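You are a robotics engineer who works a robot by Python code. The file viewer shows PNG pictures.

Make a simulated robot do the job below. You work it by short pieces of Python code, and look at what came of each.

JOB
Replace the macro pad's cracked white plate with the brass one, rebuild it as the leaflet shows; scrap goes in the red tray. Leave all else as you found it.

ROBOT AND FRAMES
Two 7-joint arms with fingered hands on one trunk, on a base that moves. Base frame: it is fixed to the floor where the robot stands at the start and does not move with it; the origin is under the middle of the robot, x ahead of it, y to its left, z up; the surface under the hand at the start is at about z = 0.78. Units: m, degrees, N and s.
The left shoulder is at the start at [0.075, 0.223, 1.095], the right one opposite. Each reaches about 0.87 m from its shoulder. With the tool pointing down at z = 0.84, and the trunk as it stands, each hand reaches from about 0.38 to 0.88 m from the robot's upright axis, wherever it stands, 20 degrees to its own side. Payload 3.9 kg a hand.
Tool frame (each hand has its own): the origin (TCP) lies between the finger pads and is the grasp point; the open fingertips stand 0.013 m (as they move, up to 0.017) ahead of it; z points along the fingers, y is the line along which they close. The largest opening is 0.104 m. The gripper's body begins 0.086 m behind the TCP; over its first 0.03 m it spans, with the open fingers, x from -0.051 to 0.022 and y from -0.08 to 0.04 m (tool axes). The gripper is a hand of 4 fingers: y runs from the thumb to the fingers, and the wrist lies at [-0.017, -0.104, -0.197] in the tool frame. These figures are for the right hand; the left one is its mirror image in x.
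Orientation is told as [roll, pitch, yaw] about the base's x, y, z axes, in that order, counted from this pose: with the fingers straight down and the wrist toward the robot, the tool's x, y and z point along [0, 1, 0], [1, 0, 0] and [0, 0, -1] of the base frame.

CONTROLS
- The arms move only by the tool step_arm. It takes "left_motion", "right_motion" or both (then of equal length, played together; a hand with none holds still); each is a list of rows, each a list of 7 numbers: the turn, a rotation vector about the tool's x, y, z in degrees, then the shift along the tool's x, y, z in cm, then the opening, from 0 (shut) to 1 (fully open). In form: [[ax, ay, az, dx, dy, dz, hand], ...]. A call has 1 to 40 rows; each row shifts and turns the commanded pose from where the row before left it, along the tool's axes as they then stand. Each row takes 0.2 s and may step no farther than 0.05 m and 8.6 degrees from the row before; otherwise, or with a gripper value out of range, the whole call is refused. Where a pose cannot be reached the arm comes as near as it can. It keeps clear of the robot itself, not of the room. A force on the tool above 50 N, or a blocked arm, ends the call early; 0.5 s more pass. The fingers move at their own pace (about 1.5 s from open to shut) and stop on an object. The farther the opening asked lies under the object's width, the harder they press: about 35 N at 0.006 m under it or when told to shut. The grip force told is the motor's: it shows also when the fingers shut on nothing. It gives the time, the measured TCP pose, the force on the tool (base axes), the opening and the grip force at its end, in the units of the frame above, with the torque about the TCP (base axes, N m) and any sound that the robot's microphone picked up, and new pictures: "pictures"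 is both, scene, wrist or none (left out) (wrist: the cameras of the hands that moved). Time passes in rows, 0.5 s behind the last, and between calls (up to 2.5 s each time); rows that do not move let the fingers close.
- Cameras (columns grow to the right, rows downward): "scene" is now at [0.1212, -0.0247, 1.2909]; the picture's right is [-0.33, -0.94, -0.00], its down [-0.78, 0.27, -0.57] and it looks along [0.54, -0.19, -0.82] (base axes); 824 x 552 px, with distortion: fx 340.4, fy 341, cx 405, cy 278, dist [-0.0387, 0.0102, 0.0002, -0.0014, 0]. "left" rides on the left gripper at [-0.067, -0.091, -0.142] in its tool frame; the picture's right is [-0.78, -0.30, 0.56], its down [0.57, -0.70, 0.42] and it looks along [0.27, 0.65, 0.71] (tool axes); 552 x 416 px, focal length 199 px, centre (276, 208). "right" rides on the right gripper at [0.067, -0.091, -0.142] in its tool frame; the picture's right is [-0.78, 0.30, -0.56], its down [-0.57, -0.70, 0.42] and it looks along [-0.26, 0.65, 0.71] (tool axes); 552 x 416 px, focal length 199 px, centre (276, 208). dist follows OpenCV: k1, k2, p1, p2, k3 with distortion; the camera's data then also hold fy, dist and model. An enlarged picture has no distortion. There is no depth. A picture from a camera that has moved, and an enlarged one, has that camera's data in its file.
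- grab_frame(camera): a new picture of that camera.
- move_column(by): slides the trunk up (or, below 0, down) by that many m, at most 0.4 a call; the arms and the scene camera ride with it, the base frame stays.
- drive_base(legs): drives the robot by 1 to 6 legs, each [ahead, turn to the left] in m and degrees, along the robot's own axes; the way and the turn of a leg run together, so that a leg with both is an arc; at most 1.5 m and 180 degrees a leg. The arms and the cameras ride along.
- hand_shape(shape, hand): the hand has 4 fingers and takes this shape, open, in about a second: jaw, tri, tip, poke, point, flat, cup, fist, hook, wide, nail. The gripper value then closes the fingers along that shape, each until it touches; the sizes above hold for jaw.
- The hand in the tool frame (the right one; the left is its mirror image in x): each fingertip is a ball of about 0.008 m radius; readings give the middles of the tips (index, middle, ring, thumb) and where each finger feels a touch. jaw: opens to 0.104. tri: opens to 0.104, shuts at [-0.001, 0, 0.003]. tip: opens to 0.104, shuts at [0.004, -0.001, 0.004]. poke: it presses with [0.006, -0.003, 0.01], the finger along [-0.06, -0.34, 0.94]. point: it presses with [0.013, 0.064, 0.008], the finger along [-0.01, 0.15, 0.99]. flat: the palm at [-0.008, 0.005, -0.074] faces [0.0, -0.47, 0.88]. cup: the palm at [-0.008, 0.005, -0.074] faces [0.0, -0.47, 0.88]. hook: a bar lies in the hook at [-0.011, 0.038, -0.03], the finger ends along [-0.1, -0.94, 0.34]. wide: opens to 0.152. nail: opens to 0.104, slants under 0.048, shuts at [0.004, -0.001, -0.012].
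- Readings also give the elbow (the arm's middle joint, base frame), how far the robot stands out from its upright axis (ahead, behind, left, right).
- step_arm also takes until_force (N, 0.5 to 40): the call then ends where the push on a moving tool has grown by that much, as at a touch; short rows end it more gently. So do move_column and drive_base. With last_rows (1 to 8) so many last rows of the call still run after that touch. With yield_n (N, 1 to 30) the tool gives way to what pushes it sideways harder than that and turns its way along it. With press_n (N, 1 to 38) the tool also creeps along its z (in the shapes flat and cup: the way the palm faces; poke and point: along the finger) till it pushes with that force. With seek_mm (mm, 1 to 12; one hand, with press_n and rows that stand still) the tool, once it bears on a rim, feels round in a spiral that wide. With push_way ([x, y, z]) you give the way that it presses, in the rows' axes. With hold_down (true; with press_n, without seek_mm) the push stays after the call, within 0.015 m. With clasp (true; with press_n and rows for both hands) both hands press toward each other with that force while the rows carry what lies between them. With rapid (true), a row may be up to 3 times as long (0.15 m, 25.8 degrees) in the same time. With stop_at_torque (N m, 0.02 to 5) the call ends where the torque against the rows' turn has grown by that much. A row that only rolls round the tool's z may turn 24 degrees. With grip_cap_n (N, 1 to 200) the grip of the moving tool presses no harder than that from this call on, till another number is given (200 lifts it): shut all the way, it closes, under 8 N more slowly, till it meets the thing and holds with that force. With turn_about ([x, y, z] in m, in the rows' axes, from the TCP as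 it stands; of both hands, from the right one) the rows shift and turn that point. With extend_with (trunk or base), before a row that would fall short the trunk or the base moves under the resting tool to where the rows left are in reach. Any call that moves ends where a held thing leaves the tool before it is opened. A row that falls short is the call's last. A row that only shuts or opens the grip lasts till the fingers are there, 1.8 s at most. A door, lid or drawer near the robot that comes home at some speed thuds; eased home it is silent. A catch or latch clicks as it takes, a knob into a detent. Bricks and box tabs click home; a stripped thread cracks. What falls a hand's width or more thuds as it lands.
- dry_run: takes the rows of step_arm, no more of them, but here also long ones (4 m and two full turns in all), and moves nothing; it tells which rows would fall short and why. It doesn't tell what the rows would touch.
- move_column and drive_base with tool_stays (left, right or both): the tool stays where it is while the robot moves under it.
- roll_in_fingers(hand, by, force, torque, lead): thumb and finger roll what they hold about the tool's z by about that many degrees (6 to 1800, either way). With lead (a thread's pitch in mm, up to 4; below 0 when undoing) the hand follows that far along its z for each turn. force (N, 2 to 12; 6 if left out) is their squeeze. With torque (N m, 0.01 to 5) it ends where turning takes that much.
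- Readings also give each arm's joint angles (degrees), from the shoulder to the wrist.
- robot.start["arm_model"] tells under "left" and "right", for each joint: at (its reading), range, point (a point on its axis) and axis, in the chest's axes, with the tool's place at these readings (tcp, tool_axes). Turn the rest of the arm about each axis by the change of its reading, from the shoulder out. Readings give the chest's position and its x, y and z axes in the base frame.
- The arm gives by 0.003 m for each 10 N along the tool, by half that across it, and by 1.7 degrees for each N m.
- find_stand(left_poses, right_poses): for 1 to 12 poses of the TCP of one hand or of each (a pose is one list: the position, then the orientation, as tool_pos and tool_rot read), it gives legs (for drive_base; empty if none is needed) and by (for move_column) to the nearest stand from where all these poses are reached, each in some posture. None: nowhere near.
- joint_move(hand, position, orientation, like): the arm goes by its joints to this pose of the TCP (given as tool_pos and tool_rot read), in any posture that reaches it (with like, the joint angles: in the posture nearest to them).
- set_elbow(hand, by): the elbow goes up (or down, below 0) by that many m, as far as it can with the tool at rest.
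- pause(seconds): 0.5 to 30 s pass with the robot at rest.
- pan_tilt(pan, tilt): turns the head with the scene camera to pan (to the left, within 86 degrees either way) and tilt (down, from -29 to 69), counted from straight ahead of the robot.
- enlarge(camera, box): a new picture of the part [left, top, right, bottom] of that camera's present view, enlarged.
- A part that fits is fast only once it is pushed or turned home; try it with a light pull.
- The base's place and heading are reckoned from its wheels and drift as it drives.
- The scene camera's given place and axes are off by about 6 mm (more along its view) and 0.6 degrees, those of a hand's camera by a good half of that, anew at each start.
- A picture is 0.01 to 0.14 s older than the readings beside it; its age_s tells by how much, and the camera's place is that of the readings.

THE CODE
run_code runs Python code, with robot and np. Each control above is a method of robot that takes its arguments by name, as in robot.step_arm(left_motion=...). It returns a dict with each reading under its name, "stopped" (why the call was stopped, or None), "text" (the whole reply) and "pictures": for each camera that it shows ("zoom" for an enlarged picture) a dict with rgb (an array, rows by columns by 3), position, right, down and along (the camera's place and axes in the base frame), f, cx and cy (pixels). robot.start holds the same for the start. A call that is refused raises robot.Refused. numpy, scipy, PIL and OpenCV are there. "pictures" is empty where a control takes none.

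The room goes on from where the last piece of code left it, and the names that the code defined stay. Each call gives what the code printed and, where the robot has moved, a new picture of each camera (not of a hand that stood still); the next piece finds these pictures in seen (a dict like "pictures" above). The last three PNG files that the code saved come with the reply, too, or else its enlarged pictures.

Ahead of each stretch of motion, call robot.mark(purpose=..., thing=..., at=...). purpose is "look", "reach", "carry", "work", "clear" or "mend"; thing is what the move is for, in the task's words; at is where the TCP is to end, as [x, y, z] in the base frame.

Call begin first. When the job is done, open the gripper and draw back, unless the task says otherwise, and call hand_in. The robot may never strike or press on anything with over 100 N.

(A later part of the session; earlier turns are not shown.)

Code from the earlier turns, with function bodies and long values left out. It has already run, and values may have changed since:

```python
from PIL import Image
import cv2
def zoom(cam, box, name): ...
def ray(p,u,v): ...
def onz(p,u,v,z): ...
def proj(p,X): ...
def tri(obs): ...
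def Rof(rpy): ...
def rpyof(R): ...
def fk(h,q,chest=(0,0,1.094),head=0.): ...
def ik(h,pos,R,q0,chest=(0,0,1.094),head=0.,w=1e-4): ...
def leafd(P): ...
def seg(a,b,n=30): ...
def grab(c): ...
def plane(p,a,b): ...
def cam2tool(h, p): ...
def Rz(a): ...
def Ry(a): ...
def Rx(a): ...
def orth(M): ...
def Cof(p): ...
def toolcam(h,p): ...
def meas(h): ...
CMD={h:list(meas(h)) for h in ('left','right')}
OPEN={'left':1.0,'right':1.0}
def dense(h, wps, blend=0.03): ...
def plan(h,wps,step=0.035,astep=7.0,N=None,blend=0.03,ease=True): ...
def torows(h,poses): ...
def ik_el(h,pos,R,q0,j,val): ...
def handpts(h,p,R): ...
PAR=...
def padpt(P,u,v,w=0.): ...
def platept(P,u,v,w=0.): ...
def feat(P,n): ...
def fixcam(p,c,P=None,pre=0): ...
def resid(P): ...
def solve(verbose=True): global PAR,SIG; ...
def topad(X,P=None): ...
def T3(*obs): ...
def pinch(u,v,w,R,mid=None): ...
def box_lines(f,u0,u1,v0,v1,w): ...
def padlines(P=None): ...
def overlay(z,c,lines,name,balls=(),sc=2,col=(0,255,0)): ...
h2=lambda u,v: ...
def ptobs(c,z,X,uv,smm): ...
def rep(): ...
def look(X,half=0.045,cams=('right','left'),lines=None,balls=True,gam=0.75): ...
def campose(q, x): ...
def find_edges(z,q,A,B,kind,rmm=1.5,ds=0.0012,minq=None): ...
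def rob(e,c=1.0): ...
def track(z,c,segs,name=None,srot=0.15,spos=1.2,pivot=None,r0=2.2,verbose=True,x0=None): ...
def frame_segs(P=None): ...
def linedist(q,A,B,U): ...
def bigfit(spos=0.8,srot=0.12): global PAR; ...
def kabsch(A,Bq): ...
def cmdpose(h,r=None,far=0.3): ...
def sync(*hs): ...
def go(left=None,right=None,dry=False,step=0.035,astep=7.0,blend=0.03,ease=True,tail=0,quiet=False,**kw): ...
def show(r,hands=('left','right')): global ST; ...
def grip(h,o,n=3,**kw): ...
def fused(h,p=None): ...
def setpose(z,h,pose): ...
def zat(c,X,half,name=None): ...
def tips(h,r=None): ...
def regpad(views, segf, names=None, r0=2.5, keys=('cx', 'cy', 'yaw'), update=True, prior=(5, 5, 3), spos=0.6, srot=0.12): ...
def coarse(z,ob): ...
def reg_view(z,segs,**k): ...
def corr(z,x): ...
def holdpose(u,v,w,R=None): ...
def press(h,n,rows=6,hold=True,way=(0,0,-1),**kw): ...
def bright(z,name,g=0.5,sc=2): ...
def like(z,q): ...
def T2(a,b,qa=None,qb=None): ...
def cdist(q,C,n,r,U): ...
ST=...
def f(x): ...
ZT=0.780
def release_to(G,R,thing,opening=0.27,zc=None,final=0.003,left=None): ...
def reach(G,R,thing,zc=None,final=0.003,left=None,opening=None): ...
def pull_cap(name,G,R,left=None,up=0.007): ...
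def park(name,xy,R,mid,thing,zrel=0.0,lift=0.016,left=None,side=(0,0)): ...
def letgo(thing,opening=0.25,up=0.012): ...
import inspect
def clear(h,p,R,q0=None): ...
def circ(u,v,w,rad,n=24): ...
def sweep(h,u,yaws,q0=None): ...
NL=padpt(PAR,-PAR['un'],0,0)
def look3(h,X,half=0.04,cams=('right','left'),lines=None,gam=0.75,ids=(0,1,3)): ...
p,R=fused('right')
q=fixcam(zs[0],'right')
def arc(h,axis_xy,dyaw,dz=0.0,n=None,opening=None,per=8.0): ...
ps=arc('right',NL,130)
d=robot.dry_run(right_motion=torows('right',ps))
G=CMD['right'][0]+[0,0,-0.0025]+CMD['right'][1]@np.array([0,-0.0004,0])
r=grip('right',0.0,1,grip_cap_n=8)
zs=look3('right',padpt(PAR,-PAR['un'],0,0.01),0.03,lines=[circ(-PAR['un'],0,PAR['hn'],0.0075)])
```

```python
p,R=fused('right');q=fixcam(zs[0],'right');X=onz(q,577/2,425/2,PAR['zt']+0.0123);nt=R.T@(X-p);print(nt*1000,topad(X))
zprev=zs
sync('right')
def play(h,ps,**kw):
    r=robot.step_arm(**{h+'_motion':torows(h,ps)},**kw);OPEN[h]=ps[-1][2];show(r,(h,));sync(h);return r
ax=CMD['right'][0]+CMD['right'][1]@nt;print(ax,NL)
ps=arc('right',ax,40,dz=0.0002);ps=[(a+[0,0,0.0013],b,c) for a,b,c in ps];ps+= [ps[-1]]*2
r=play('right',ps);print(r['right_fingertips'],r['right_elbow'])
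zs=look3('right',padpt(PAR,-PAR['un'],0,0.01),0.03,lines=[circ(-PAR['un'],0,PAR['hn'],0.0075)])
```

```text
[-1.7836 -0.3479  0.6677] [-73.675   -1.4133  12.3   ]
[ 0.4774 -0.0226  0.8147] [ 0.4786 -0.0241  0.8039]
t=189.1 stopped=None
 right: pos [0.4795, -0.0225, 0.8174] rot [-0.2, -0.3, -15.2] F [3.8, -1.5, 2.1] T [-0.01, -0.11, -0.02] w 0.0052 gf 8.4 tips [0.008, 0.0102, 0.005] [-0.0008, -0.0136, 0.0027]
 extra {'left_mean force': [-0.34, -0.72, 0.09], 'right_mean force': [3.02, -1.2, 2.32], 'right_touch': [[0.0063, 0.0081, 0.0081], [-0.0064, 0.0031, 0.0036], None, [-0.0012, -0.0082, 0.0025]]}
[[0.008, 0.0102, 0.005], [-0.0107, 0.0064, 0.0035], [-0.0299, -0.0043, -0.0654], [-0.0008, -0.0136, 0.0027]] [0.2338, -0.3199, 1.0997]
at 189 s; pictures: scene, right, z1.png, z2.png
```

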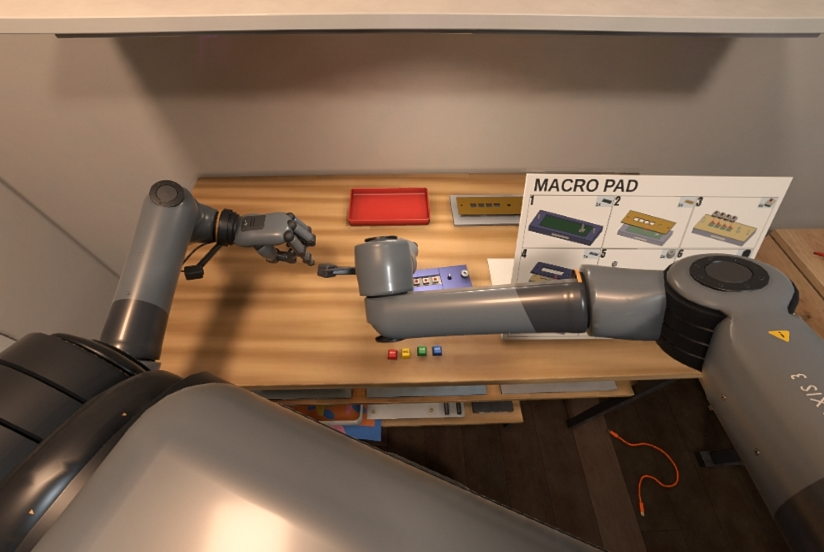

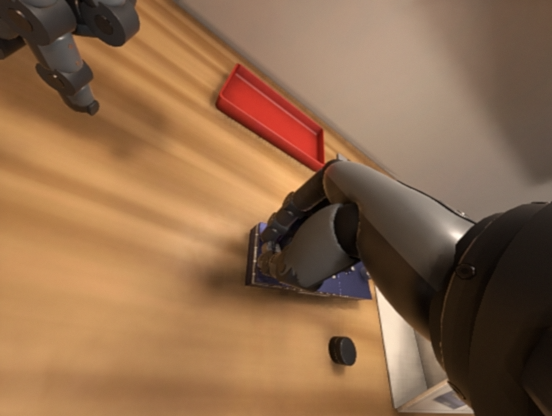

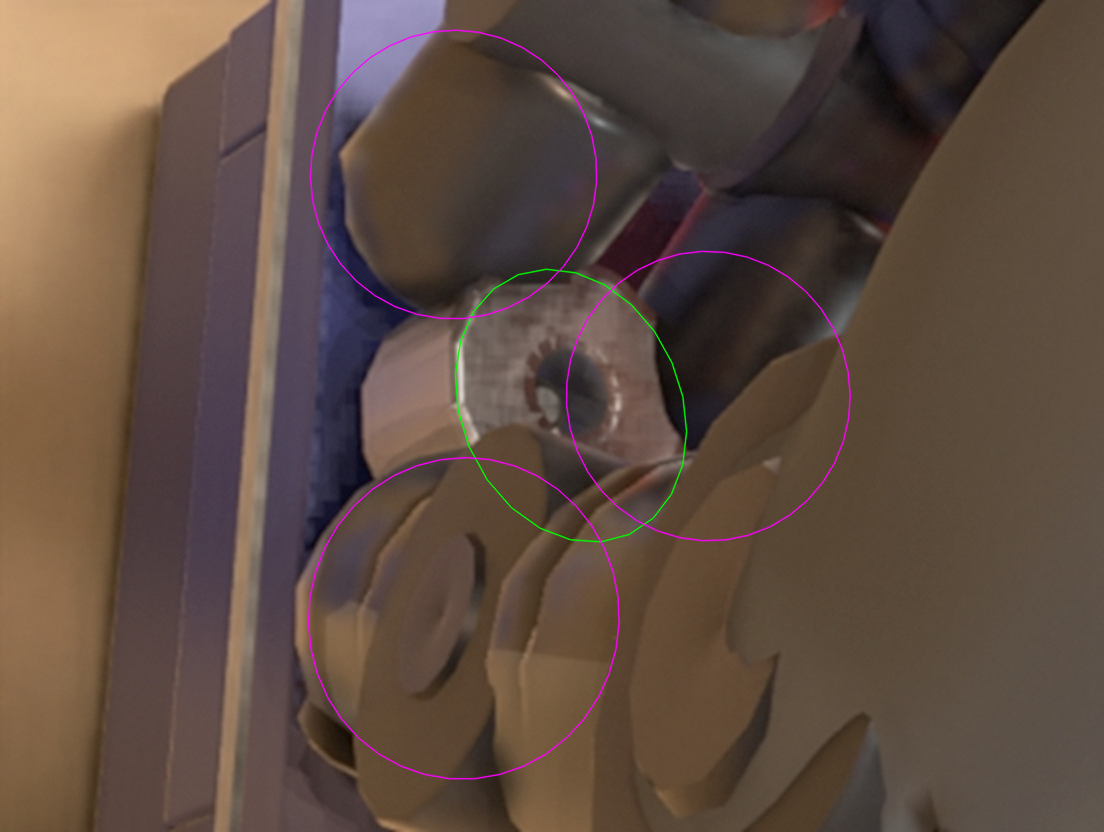

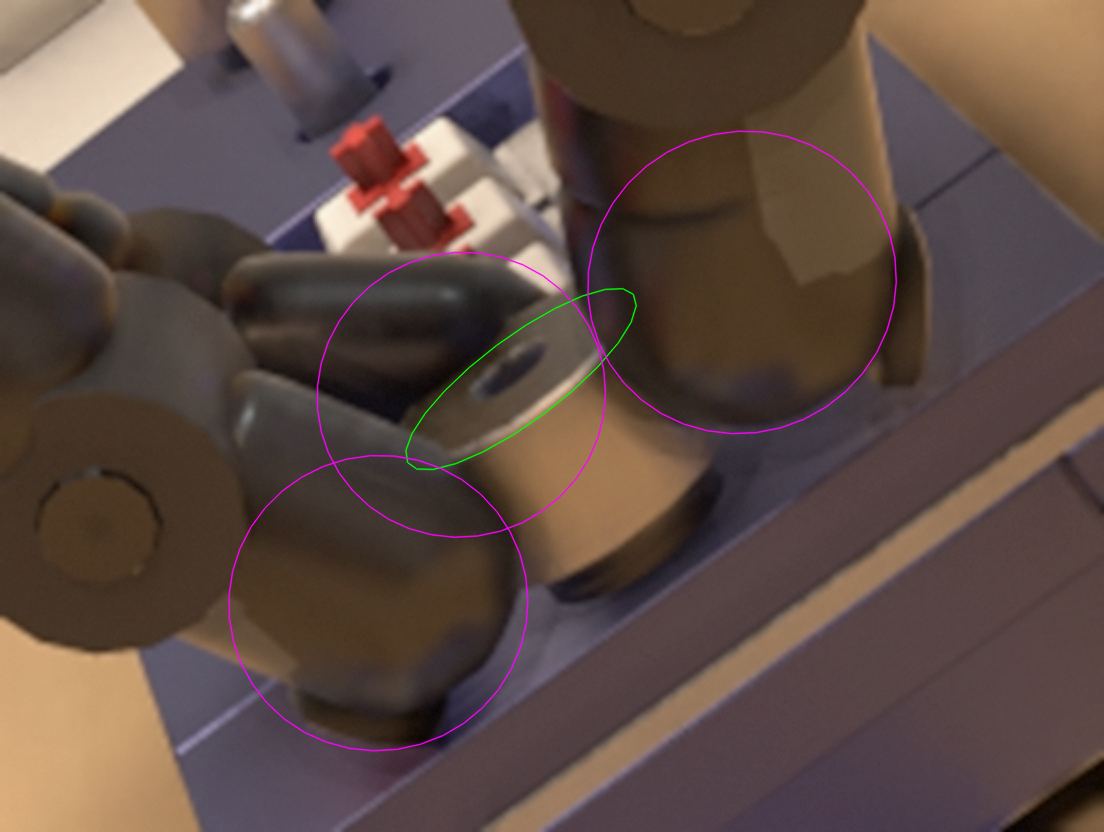

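```python
ax=ax+[0.0008,-0.0003,0]
ps=arc('right',ax-[0.0008,-0.0003,0],85,dz=0.0012);ps=[(a+[0.0008,-0.0003,0.0002],b,c) for a,b,c in ps];ps+= [ps[-1]]*2
d=robot.dry_run(right_motion=torows('right',ps));print(d['text'][:60])
r=play('right',ps);print(r['right_fingertips'],r['right_elbow'])
zs=look3('right',padpt(PAR,-PAR['un'],0,0.01),0.03,lines=[circ(-PAR['un'],0,PAR['hn'],0.0075)],ids=())
```

```text
every row is in reach
right fingertips at the last pose, as 
t=192.1 stopped=None
 right: pos [0.4771, -0.0218, 0.818] rot [0.0, 0.2, 70.0] F [-0.2, -0.1, -1.2] T [0.04, -0.01, -0.01] w 0.0052 gf 8.3 tips [0.0084, 0.0091, 0.0042] [-0.0008, -0.0136, 0.0027]
 extra {'left_mean force': [0.14, 0.05, 0.4], 'right_mean force': [0.49, 1.06, 0.12], 'right_touch': [[0.0043, 0.0046, 0.0046], [-0.007, 0.0041, 0.0042], None, [-0.0009, -0.0078, 0.0029]]}
[[0.0084, 0.0091, 0.0042], [-0.0107, 0.0064, 0.0035], [-0.0299, -0.0043, -0.0654], [-0.0008, -0.0136, 0.0027]] [0.2543, -0.2313, 1.2806]
at 192 s; pictures: scene, right, z1.png, z2.png
```

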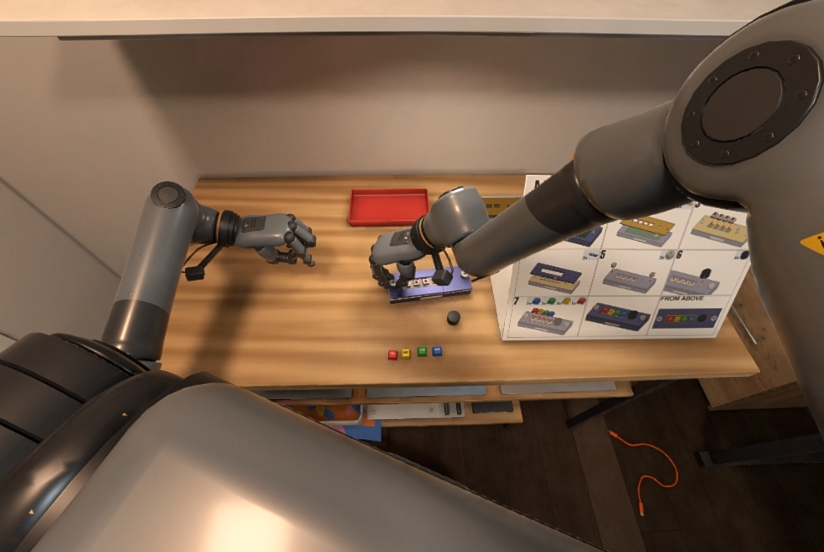

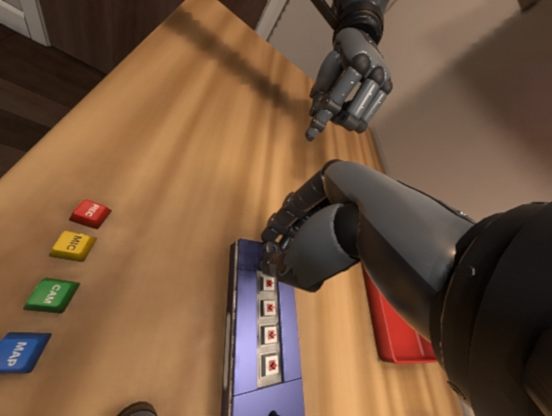

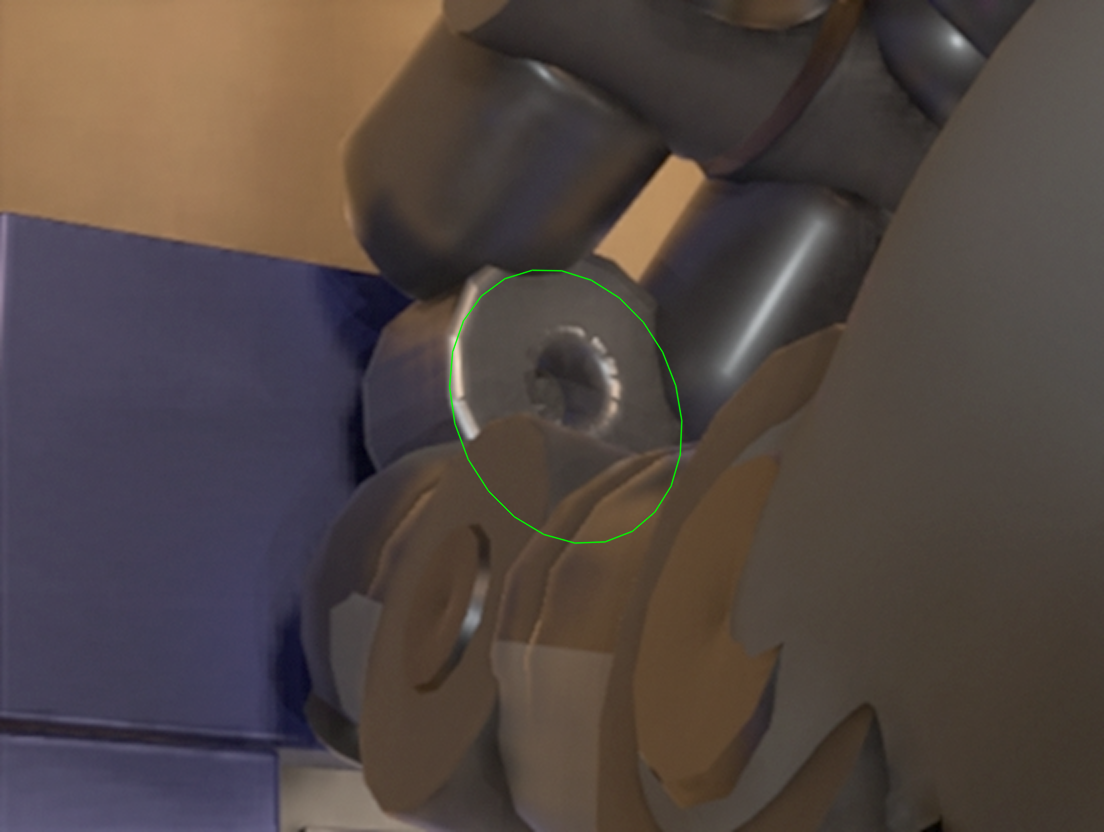

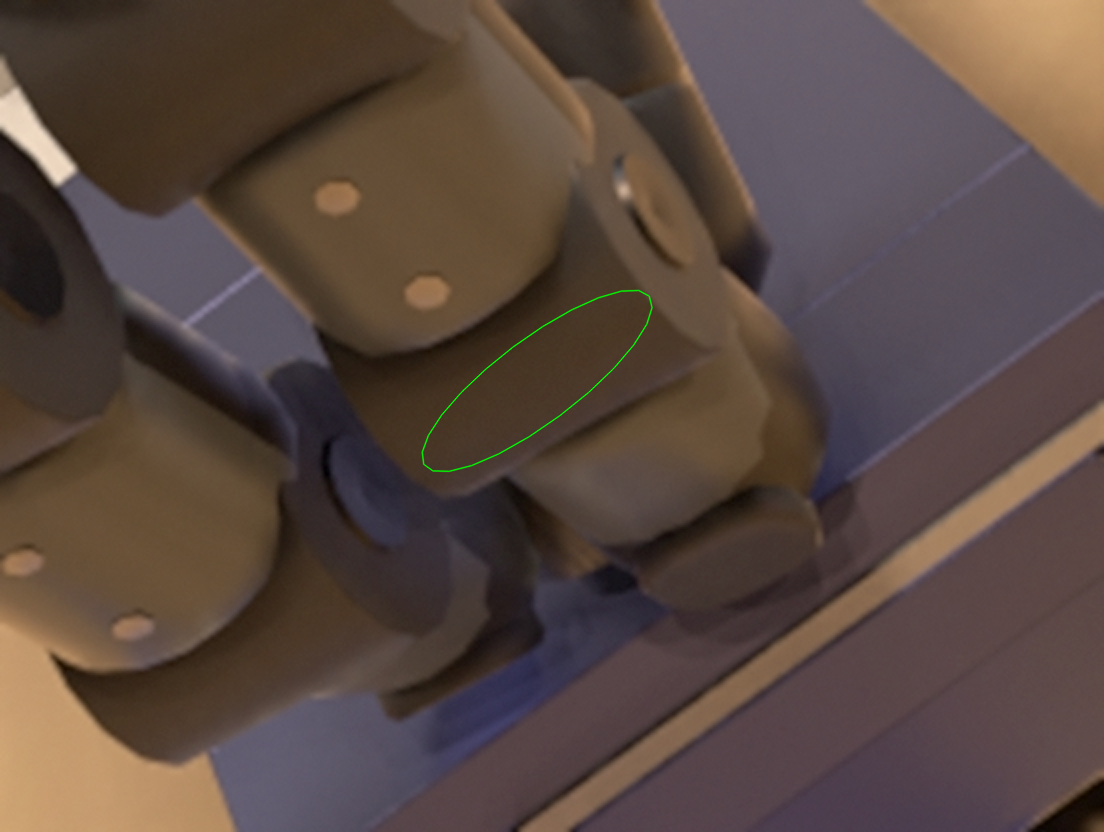

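```python
print({k:v for k,v in r.items() if 'allow' in k},r['right_joint angles'])
def spin(h,dyaw,nt,opening,per=12.0,dz=0.0,pre=0,tail=0,**kw):
    n=int(np.ceil(abs(dyaw)/per+1));v=np.ones(n);v[0]=0.5;v[-1]=0.5;v=v/v.sum()
    rows=[[0,0,0,0,0,0,float(opening)]]*pre+[[0,0,float(-dyaw*a),0,0,float(-dz*100*a),float(opening)] for a in v]+[[0,0,0,0,0,0,float(opening)]]*tail
    r=robot.step_arm(**{h+'_motion':rows},turn_about=[float(nt[0]),float(nt[1]),0.0],**kw);OPEN[h]=opening;show(r,(h,));sync(h);return r
NT=np.array([-0.0016,0.0,0.0])
r=spin('right',-125,NT,0.19,pre=1);print(r['right_fingertips'],r['right_elbow'],r['right_joint angles'],CMD['right'][0])
zs=look3('right',padpt(PAR,-PAR['un'],0,0.01),0.03,lines=[circ(-PAR['un'],0,PAR['hn'],0.0075)],ids=())
```

```text
{"right joints allow a turn about the tool's z of": [10.0, 0.0]} [118.2, 2.3, -138.8, 89.6, 69.8, 20.6, 45.7]
t=196.1 stopped=None
 right: pos [0.4779, -0.0226, 0.8174] rot [0.0, 0.2, -55.1] F [1.2, 1.2, 3.1] T [-0.07, -0.03, 0.04] w 0.0201 gf 0.0 tips [0.0079, 0.0179, 0.0038] [0.0002, -0.0193, 0.0032]
 extra {'right_touch': [None, [-0.0139, 0.0236, 0.0074], None, None]}
[[0.0079, 0.0179, 0.0038], [-0.0108, 0.0165, 0.0036], [-0.0297, -0.0064, -0.0541], [0.0002, -0.0193, 0.0032]] [0.2473, -0.2489, 1.0977] [77.7, -3.4, -93.3, 81.3, 47.7, -98.1, 133.8] [ 0.4793 -0.0221  0.8185]
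at 196 s; pictures: scene, right, z1.png, z2.png
```

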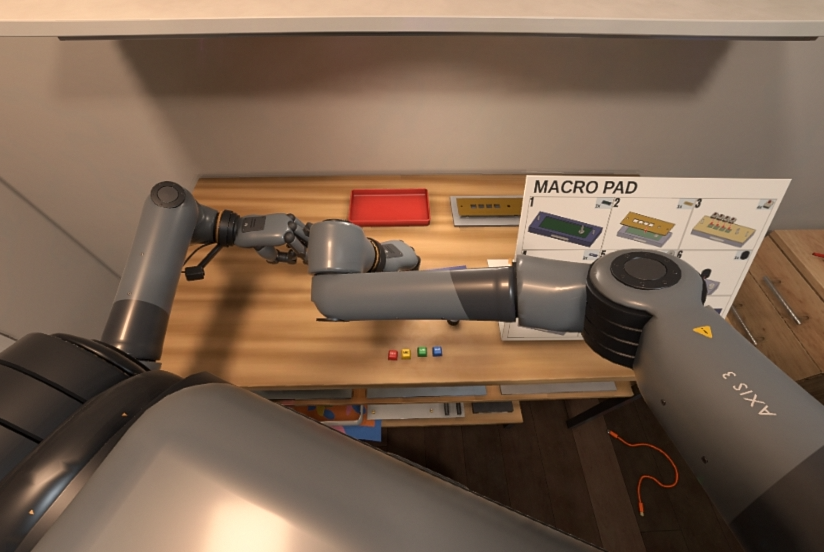

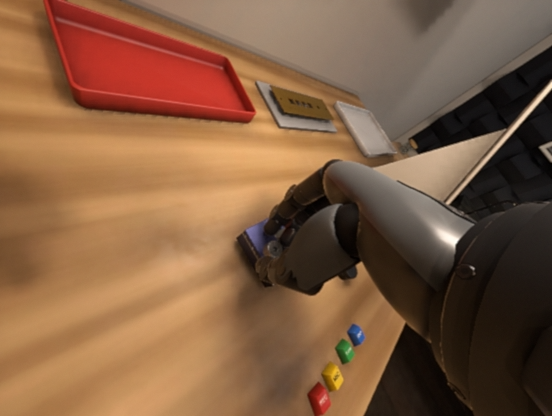

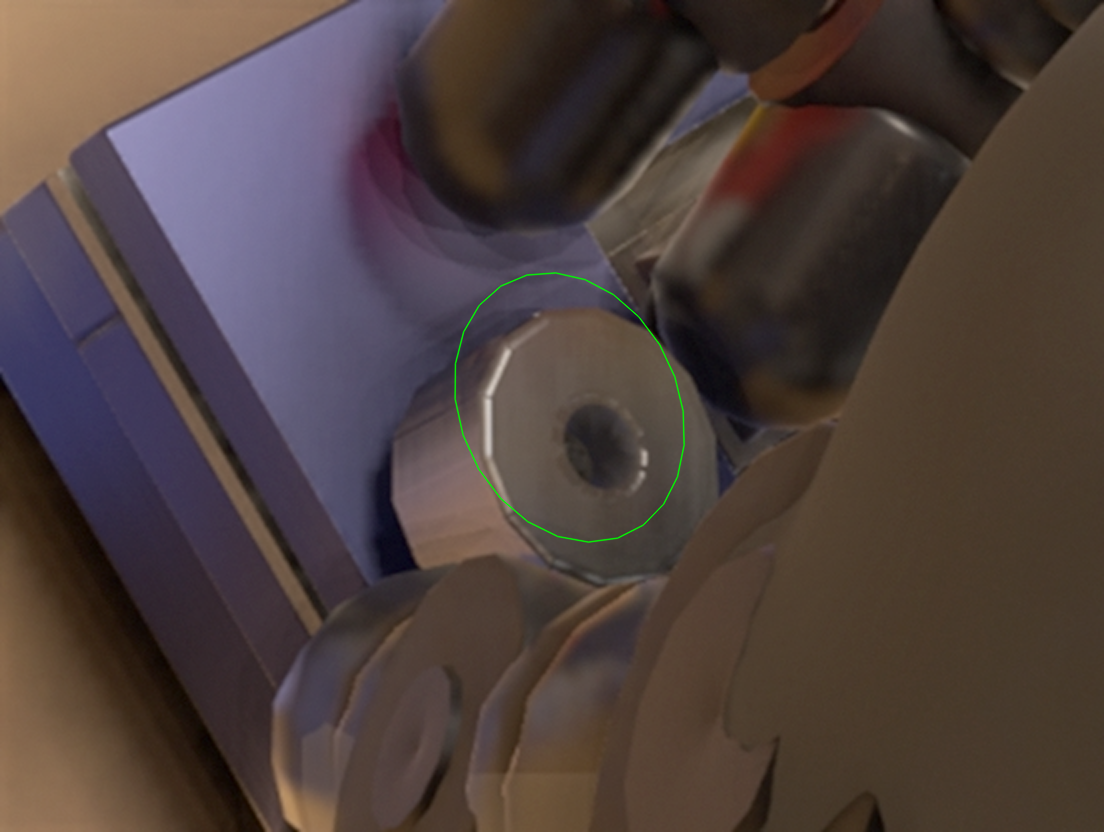

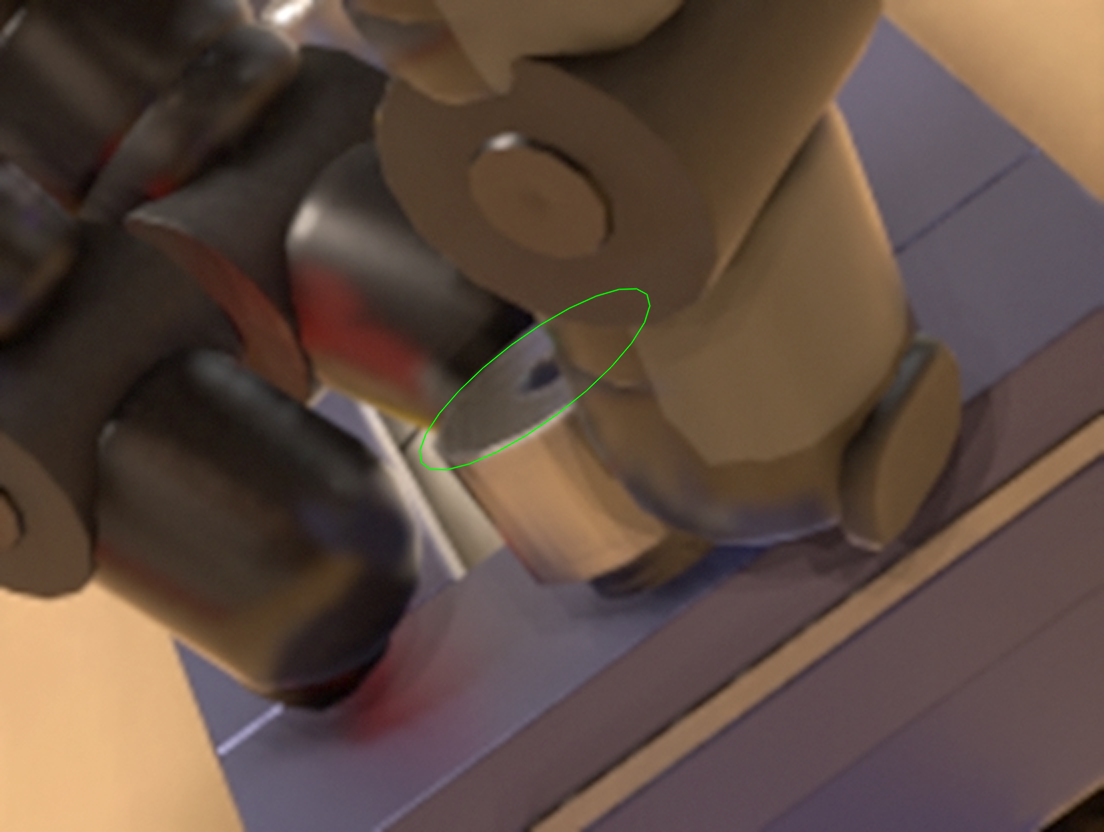

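```python
C=padpt(PAR,-0.065,0,0)
zr=zat('right',C,0.05,None);zl=zat('left',C,0.045,None)
P,qs=regpad([(zr,[0,2,5]),(zl,[0,1,2,4,5])],frame_segs,names=['z1.png','z2.png'],update=True,r0=3.0)
def same(z0,zq,q0):
    # camera of zoom zq with the pose correction found for z0
    q=fixcam(zq,zq['cam']);a=fixcam(z0,z0['cam'])
    A=np.array([a['right'],a['down'],a['along']]).T;B=np.array([q0['right'],q0['down'],q0['along']]).T;D=B@A.T
    q=dict(q);q['position']=q0['position']+(q['position']-a['position'])
    for k in ('right','down','along'): q[k]=D@q[k]
    return q
X,e=tri([(same(zr,zs[0],qs[0]),603/2,446/2),(same(zl,zs[1],qs[1]),548/2,372/2)]);print(topad(X),e)
```

```text
right [ 0.89 -0.54  0.62  0.02 -0.01 -0.04] 0(22):0.04 2(25):0.02 5(5):-0.99
  left [-0.86  0.51 -0.24 -0.05 -0.    0.04] 0(54):0.09 1(58):-0.13 2(33):0.08 4(9):-0.03 5(6):0.04
 fit {'cx': np.float64(482.24), 'cy': np.float64(-95.42), 'yaw': np.float64(4.28)} change [-1.78  1.69  0.04]
[-68.8198  -0.1657  10.7895] [0.21, 0.21]
at 196 s; pictures: z1.png, z2.png
```

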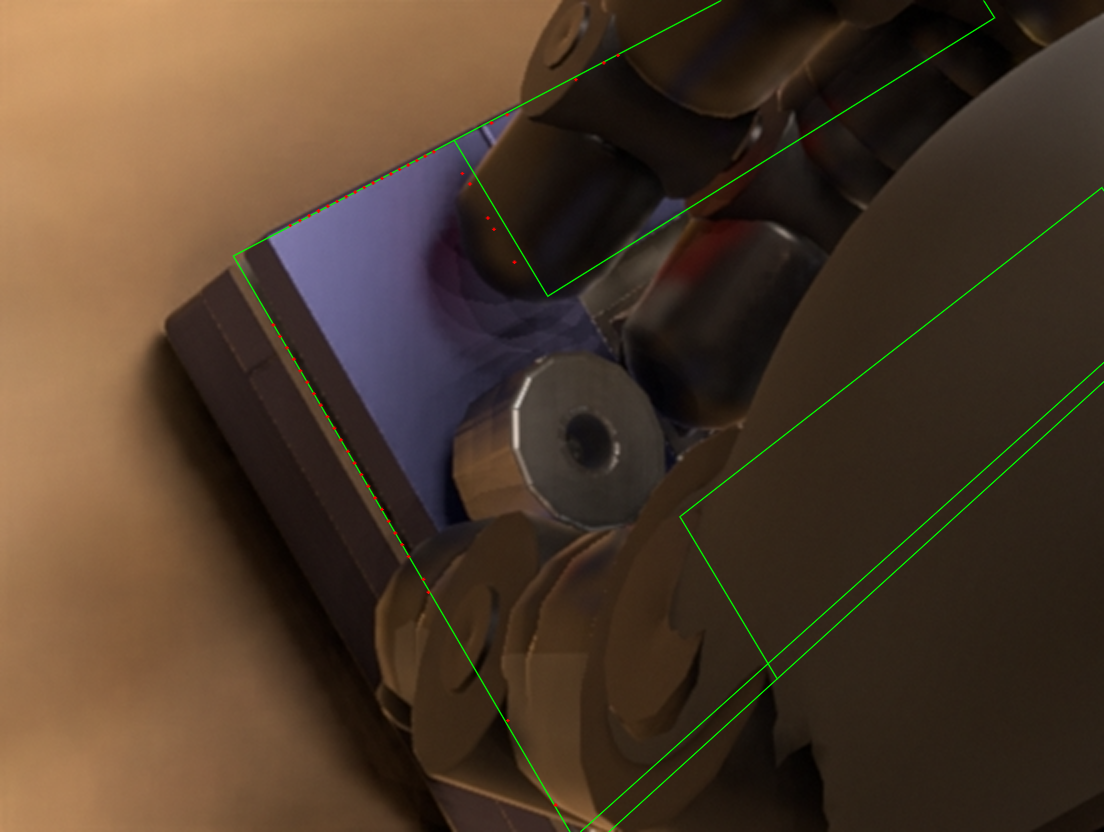

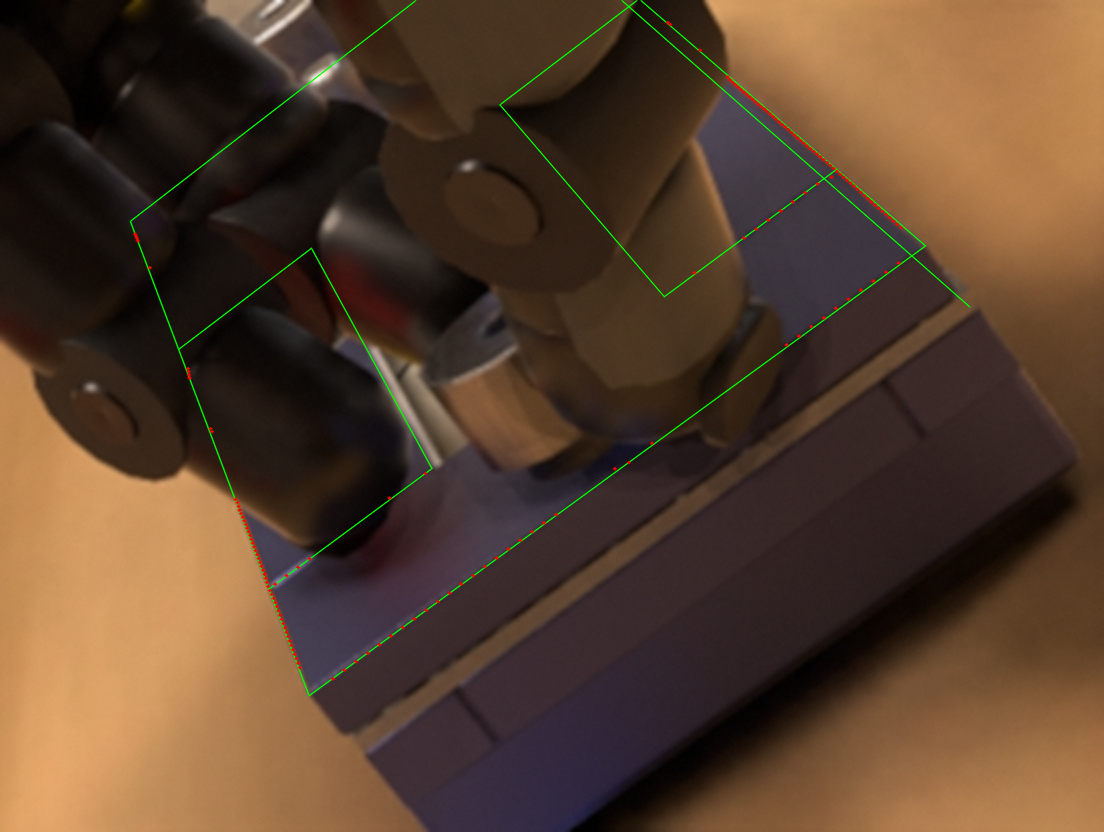

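```python
PAR.update(cx=0.4822,cy=-0.0982,yaw=4.25)
P,qs=regpad([(zr,[0,2,5]),(zl,[0,1,2,4,5])],frame_segs,names=['z1.png','z2.png'],update=True,r0=1.2)
X,e=tri([(qs[0],591/2,440/2),(qs[1],497/2,326/2)]);print(topad(X),e)
def nutw(q,uv,u0):
    o,d=ray(q,*uv);A=padpt(PAR,u0,0,0);t=(A[:2]-o[:2])@d[:2]/(d[:2]@d[:2]);return topad(o+t*d)
print(nutw(qs[0],(591/2,440/2),-PAR['un']),nutw(qs[1],(497/2,326/2),-PAR['un']))
```

```text
right [ 0.86  0.28  0.1  -0.01 -0.01 -0.04] 0(19):0.03 2(29):0.05 5(5):-0.56
  left [-0.86 -0.28  0.25  0.01  0.01  0.04] 0(53):-0.04 1(59):0.02 2(32):0.01 4(9):-0.07 5(7):0.07
 fit {'cx': np.float64(482.42), 'cy': np.float64(-97.97), 'yaw': np.float64(4.3)} change [0.22 0.23 0.05]
[-73.6826   0.0255  12.279 ] [0.11, 0.11]
[-73.2434  -0.1321  11.7376] [-73.2294   0.1373  12.1181]
at 196 s; pictures: z1.png, z2.png
```

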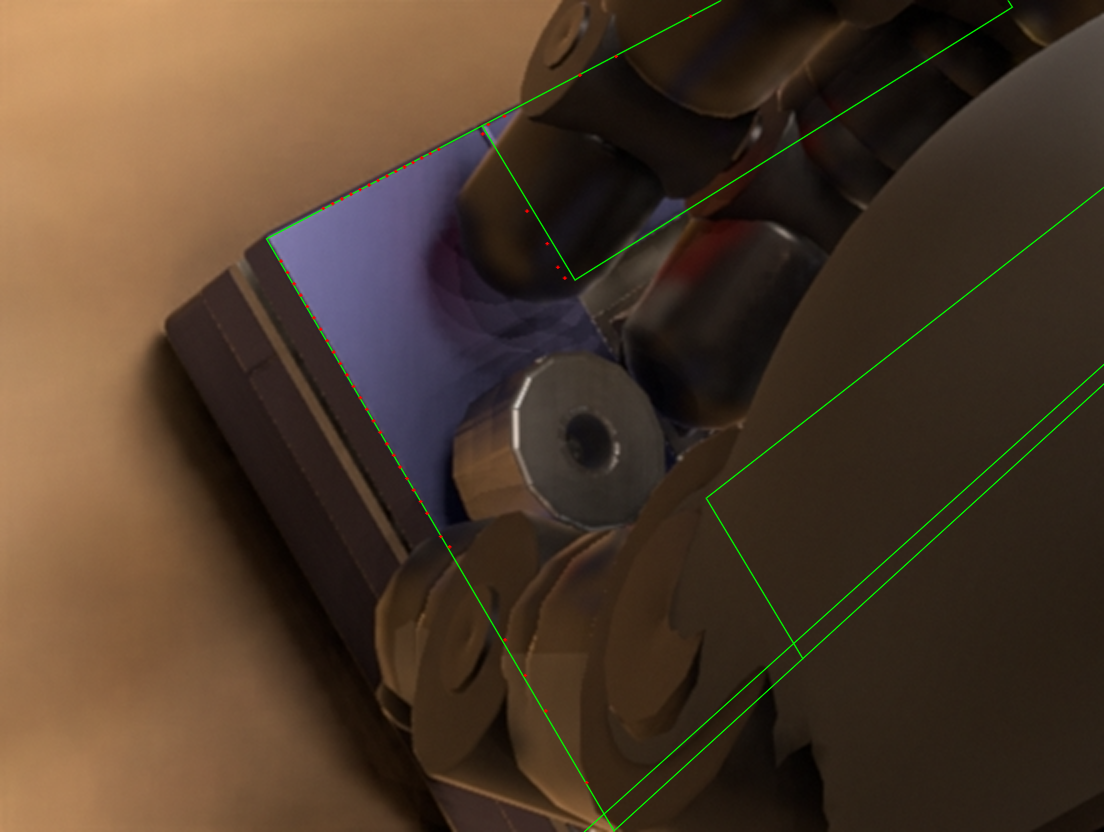

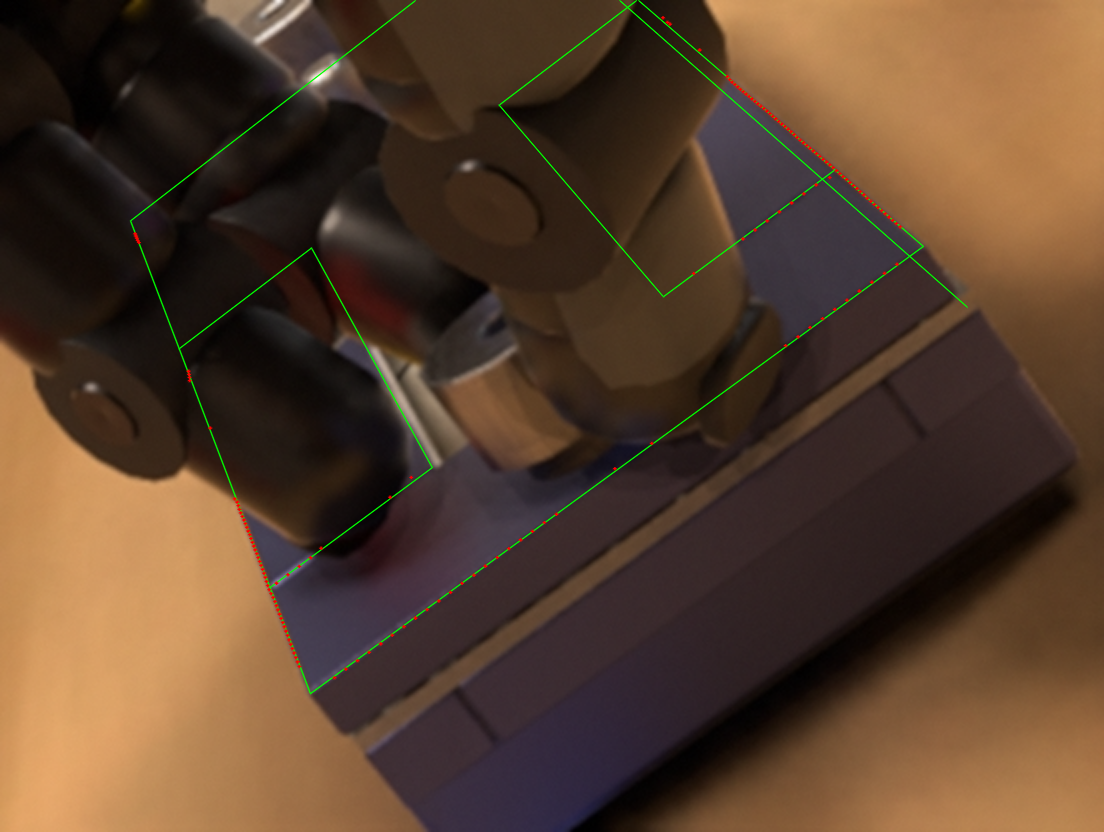

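```python
def nut_in_hand(h,z,wtop,guess,rmm=3.0,name=None):
    # dark bore in the nut's top face -> nut centre in the tool frame
    p,R=z['_pose'];q=fixcam(z,h);g=np.arange(-9,9.01,0.1)*1e-3
    XX,YY=np.meshgrid(g,g);Pw=np.stack([guess[0]+XX,guess[1]+YY,np.full_like(XX,wtop)],-1).reshape(-1,3)
    uv=proj(q,Pw).astype(np.float32).reshape(len(g),len(g),2)-0.5
    im=cv2.remap(z['rgb'],uv[...,0],uv[...,1],cv2.INTER_CUBIC);gr=np.log(cv2.GaussianBlur(im.astype(np.float32).mean(2),(0,0),1.5)+8)
    k=np.arange(-40,41)*0.1;rr=np.hypot(*np.meshgrid(k,k));a=(rr<1.9).astype(np.float32);b=((rr>2.6)&(rr<3.8)).astype(np.float32)
    s=cv2.filter2D(gr,-1,b/b.sum()-a/a.sum());s[np.hypot(XX,YY)>rmm*1e-3]=-9
    i,j=np.unravel_index(s.argmax(),s.shape);X=np.array([guess[0]+g[j],guess[1]+g[i],wtop])
    if name:
        o=cv2.resize(((im/255.)**0.7*255).astype(np.uint8),None,fx=3,fy=3);cv2.circle(o,(j*3+1,i*3+1),225,(0,255,0),1);cv2.circle(o,(j*3+1,i*3+1),66,(0,255,0),1);Image.fromarray(o).save(name)
    return R.T@(X-p),X,float(s.max())
def handzoom(h,X,half=0.025):
    z=zat(h,X,half,None);z['_pose']=fused(h);return z
NL=padpt(PAR,-PAR['un'],0,0)
z=handzoom('right',NL+[0,0,0.0123]);print(nut_in_hand('right',z,PAR['zt']+0.0123,NL,name='z1.png'),NL)
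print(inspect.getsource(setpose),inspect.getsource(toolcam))
```

```text
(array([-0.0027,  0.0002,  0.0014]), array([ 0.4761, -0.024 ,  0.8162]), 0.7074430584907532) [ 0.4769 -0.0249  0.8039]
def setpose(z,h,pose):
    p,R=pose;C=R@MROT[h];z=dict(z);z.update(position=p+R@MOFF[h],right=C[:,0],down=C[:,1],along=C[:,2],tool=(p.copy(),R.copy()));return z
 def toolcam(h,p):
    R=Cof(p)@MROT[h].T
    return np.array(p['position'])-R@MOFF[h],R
at 196 s; pictures: z1.png
```

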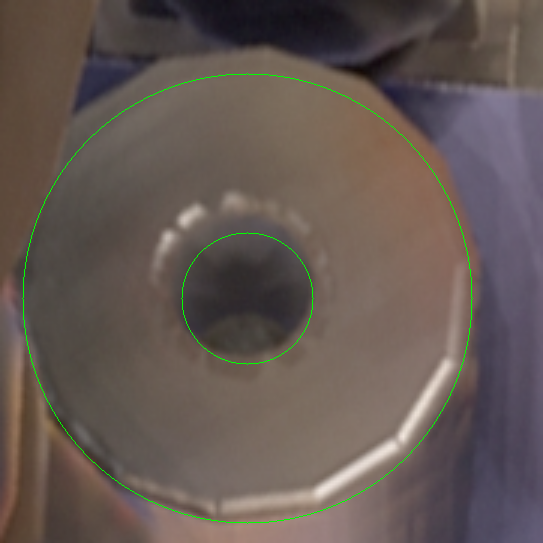

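```python
NT=np.array([-0.0013,0.0026,0.0])
def shift(h,dt,opening=None,n=1,**kw):
    o=OPEN[h] if opening is None else opening
    r=robot.step_arm(**{h+'_motion':[[0,0,0,*(np.array(dt)*100/n).tolist(),float(o)]]*n},**kw);OPEN[h]=o;show(r,(h,));sync(h);return r
def facets(h,X,wtop,name=None):
    z=handzoom(h,X);q=fixcam(z,h);g=np.arange(-10,10.01,0.1)*1e-3;XX,YY=np.meshgrid(g,g)
    Pw=np.stack([X[0]-YY,X[1]-XX,np.full_like(XX,wtop)],-1).reshape(-1,3);uv=proj(q,Pw).astype(np.float32).reshape(len(g),len(g),2)-0.5
    im=cv2.remap(z['rgb'],uv[...,0],uv[...,1],cv2.INTER_CUBIC);return cv2.resize(((im/255.)**0.7*255).astype(np.uint8),None,fx=2.5,fy=2.5)
wt=PAR['zt']+0.0123
imA=facets('right',np.array([0.4761,-0.0244,wt]),wt)
robot.mark(purpose='work',thing='left thumb nut',at=CMD['right'][0].tolist())
dt=[-0.0014,-0.0020,0.0008]
r=robot.step_arm(right_motion=[[0,0,0,*(np.array(dt)*100).tolist(),0.14],[0,0,0,0,0,0,0.0],[0,0,0,0,0,0,0.0]],grip_cap_n=8);OPEN['right']=0.0;show(r,('right',));print(r['right_fingertips'])
r=spin('right',116,NT,0.0,per=11,dz=0.0014,tail=3);print(r['right_fingertips'],r['right_elbow'])
zs=look3('right',padpt(PAR,-PAR['un'],0,0.01),0.03,lines=[circ(-PAR['un'],0,PAR['hn'],0.0075)],ids=())
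```

```text
t=197.6 stopped=None
 right: pos [0.4766, -0.0215, 0.8177] rot [-0.1, 0.0, -54.8] F [-0.9, 1.8, 0.2] T [0.02, 0.0, -0.01] w 0.015 gf 6.8 tips [0.0087, 0.0128, 0.0034] [-0.0008, -0.0133, 0.0025]
 extra {'left_mean force': [-0.17, -0.26, 0.13], 'right_mean force': [-0.83, 1.61, 0.28], 'right_touch': [[0.0049, 0.0072, 0.0034], [-0.0067, 0.0081, 0.0019], None, [-0.0009, -0.0063, 0.0017]]}
[[0.0087, 0.0128, 0.0034], [-0.0114, 0.0129, 0.0018], [-0.0295, -0.0062, -0.0629], [-0.0008, -0.0133, 0.0025]]
t=200.8 stopped=None
 right: pos [0.4755, -0.0246, 0.8173] rot [0.0, -0.1, 61.1] F [0.5, 1.6, 0.5] T [-0.02, 0.0, -0.02] w 0.0099 gf 5.5 tips [0.0083, 0.0128, 0.0042] [0.0004, -0.0117, 0.0016]
 extra {'left_mean force': [-0.17, 0.06, -0.14], 'right_mean force': [0.52, 0.71, -0.21], 'right_touch': [[0.0052, 0.008, 0.0043], [-0.0064, 0.0075, 0.0041], None, [-0.001, -0.0054, 0.001]]}
[[0.0083, 0.0128, 0.0042], [-0.011, 0.0112, 0.0044], [-0.03, -0.0049, -0.0631], [0.0004, -0.0117, 0.0016]] [0.2561, -0.2928, 1.2589]
at 201 s; pictures: scene, right, z1.png, z2.png
```

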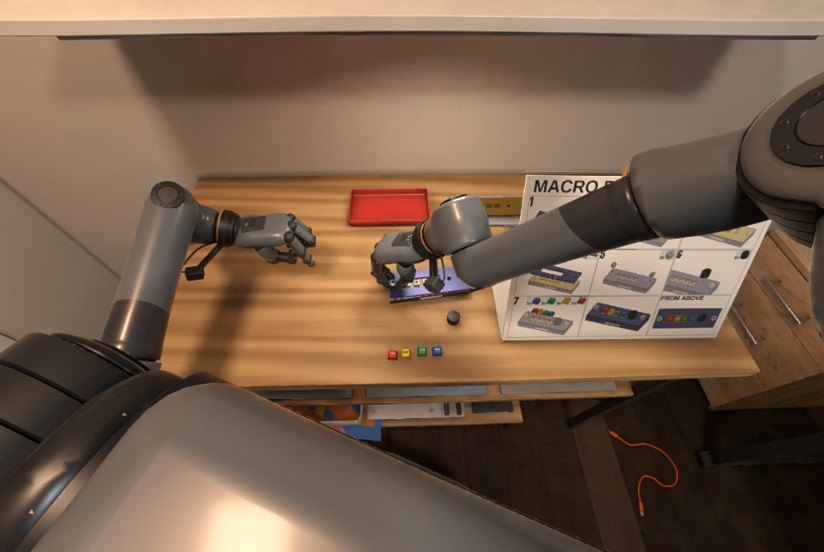

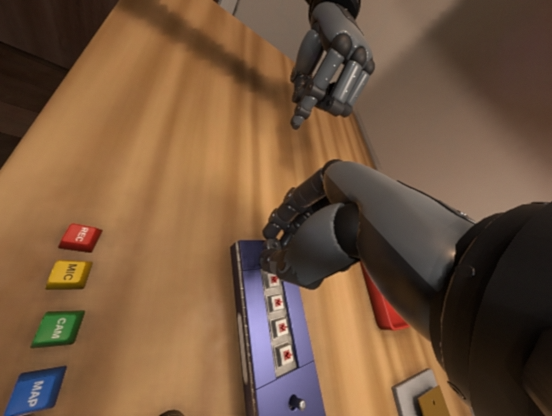

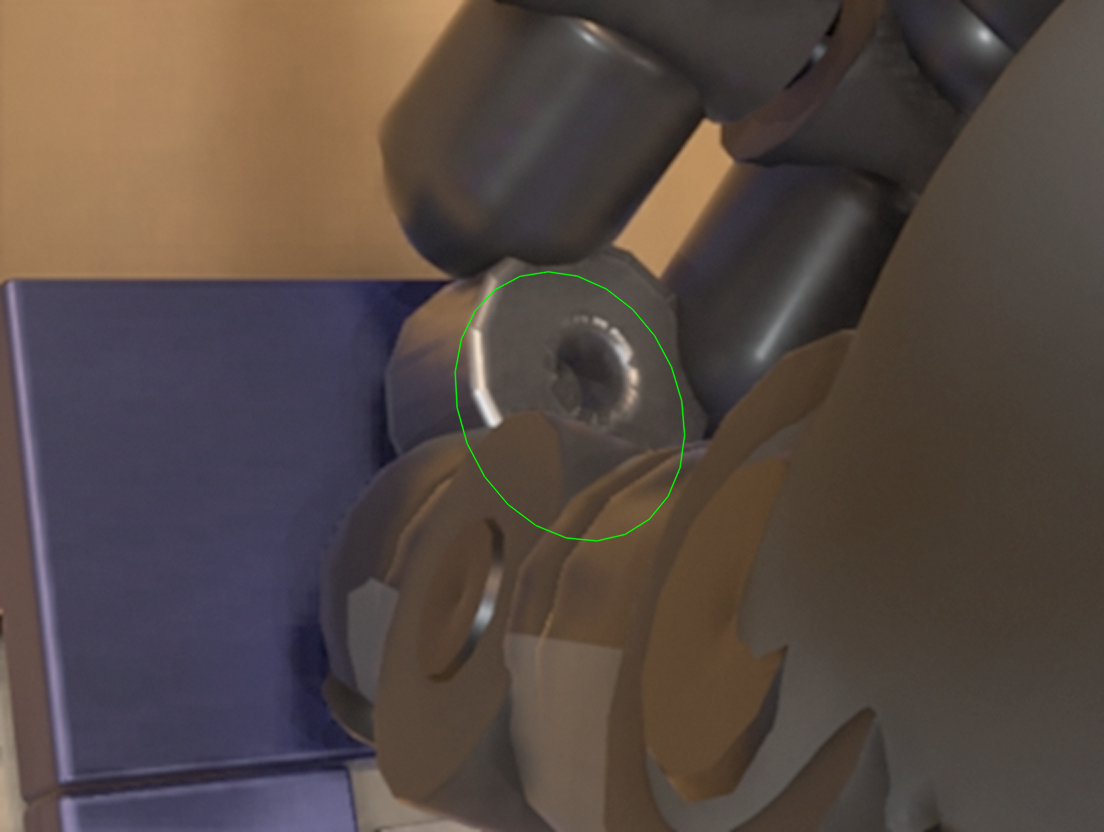

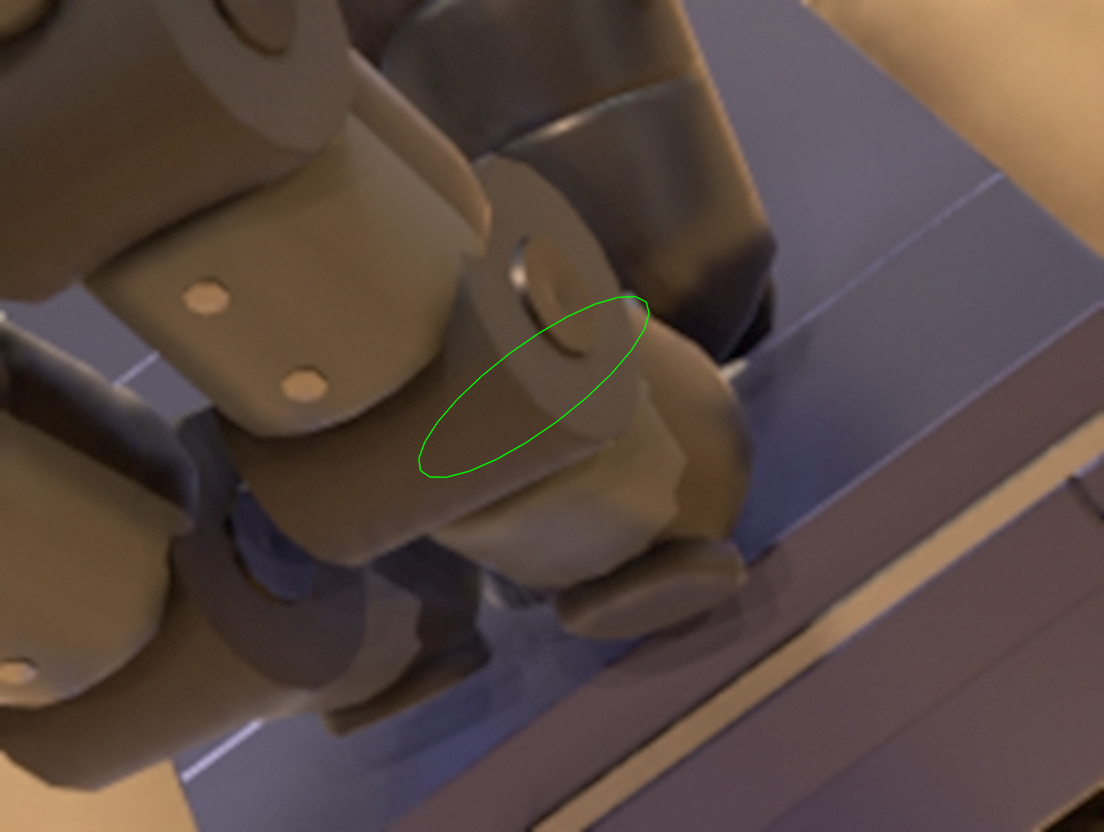

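```python
r=robot.step_arm(right_motion=[[0,0,0,0,0,-0.1,0.0]]*2+[[0,0,0,0,0,0,0.0]]*3);show(r,('right',));sync('right');print(r['right_fingertips'],CMD['right'][0])
zs=look3('right',padpt(PAR,-PAR['un'],0,0.01),0.03,lines=[circ(-PAR['un'],0,PAR['hn'],0.0075)],ids=())
```

```text
t=201.9 stopped=None
 right: pos [0.4734, -0.0256, 0.8195] rot [0.0, -0.1, 61.1] F [-0.2, 1.2, -3.0] T [0.01, 0.01, -0.01] w 0.0112 gf 7.9 tips [0.0083, 0.0128, 0.0042] [0.0009, -0.011, 0.0017]
 extra {'left_mean force': [0.06, 0.1, -0.05], 'right_mean force': [-0.18, 0.85, -2.72], 'right_touch': [[0.0051, 0.0076, 0.0047], [-0.0065, 0.0086, 0.0026], None, [-0.0012, -0.0052, 0.002]]}
[[0.0083, 0.0128, 0.0042], [-0.0109, 0.0111, 0.0034], [-0.03, -0.0049, -0.0631], [0.0009, -0.011, 0.0017]] [ 0.4752 -0.0257  0.821 ]
at 202 s; pictures: scene, z1.png, z2.png
```

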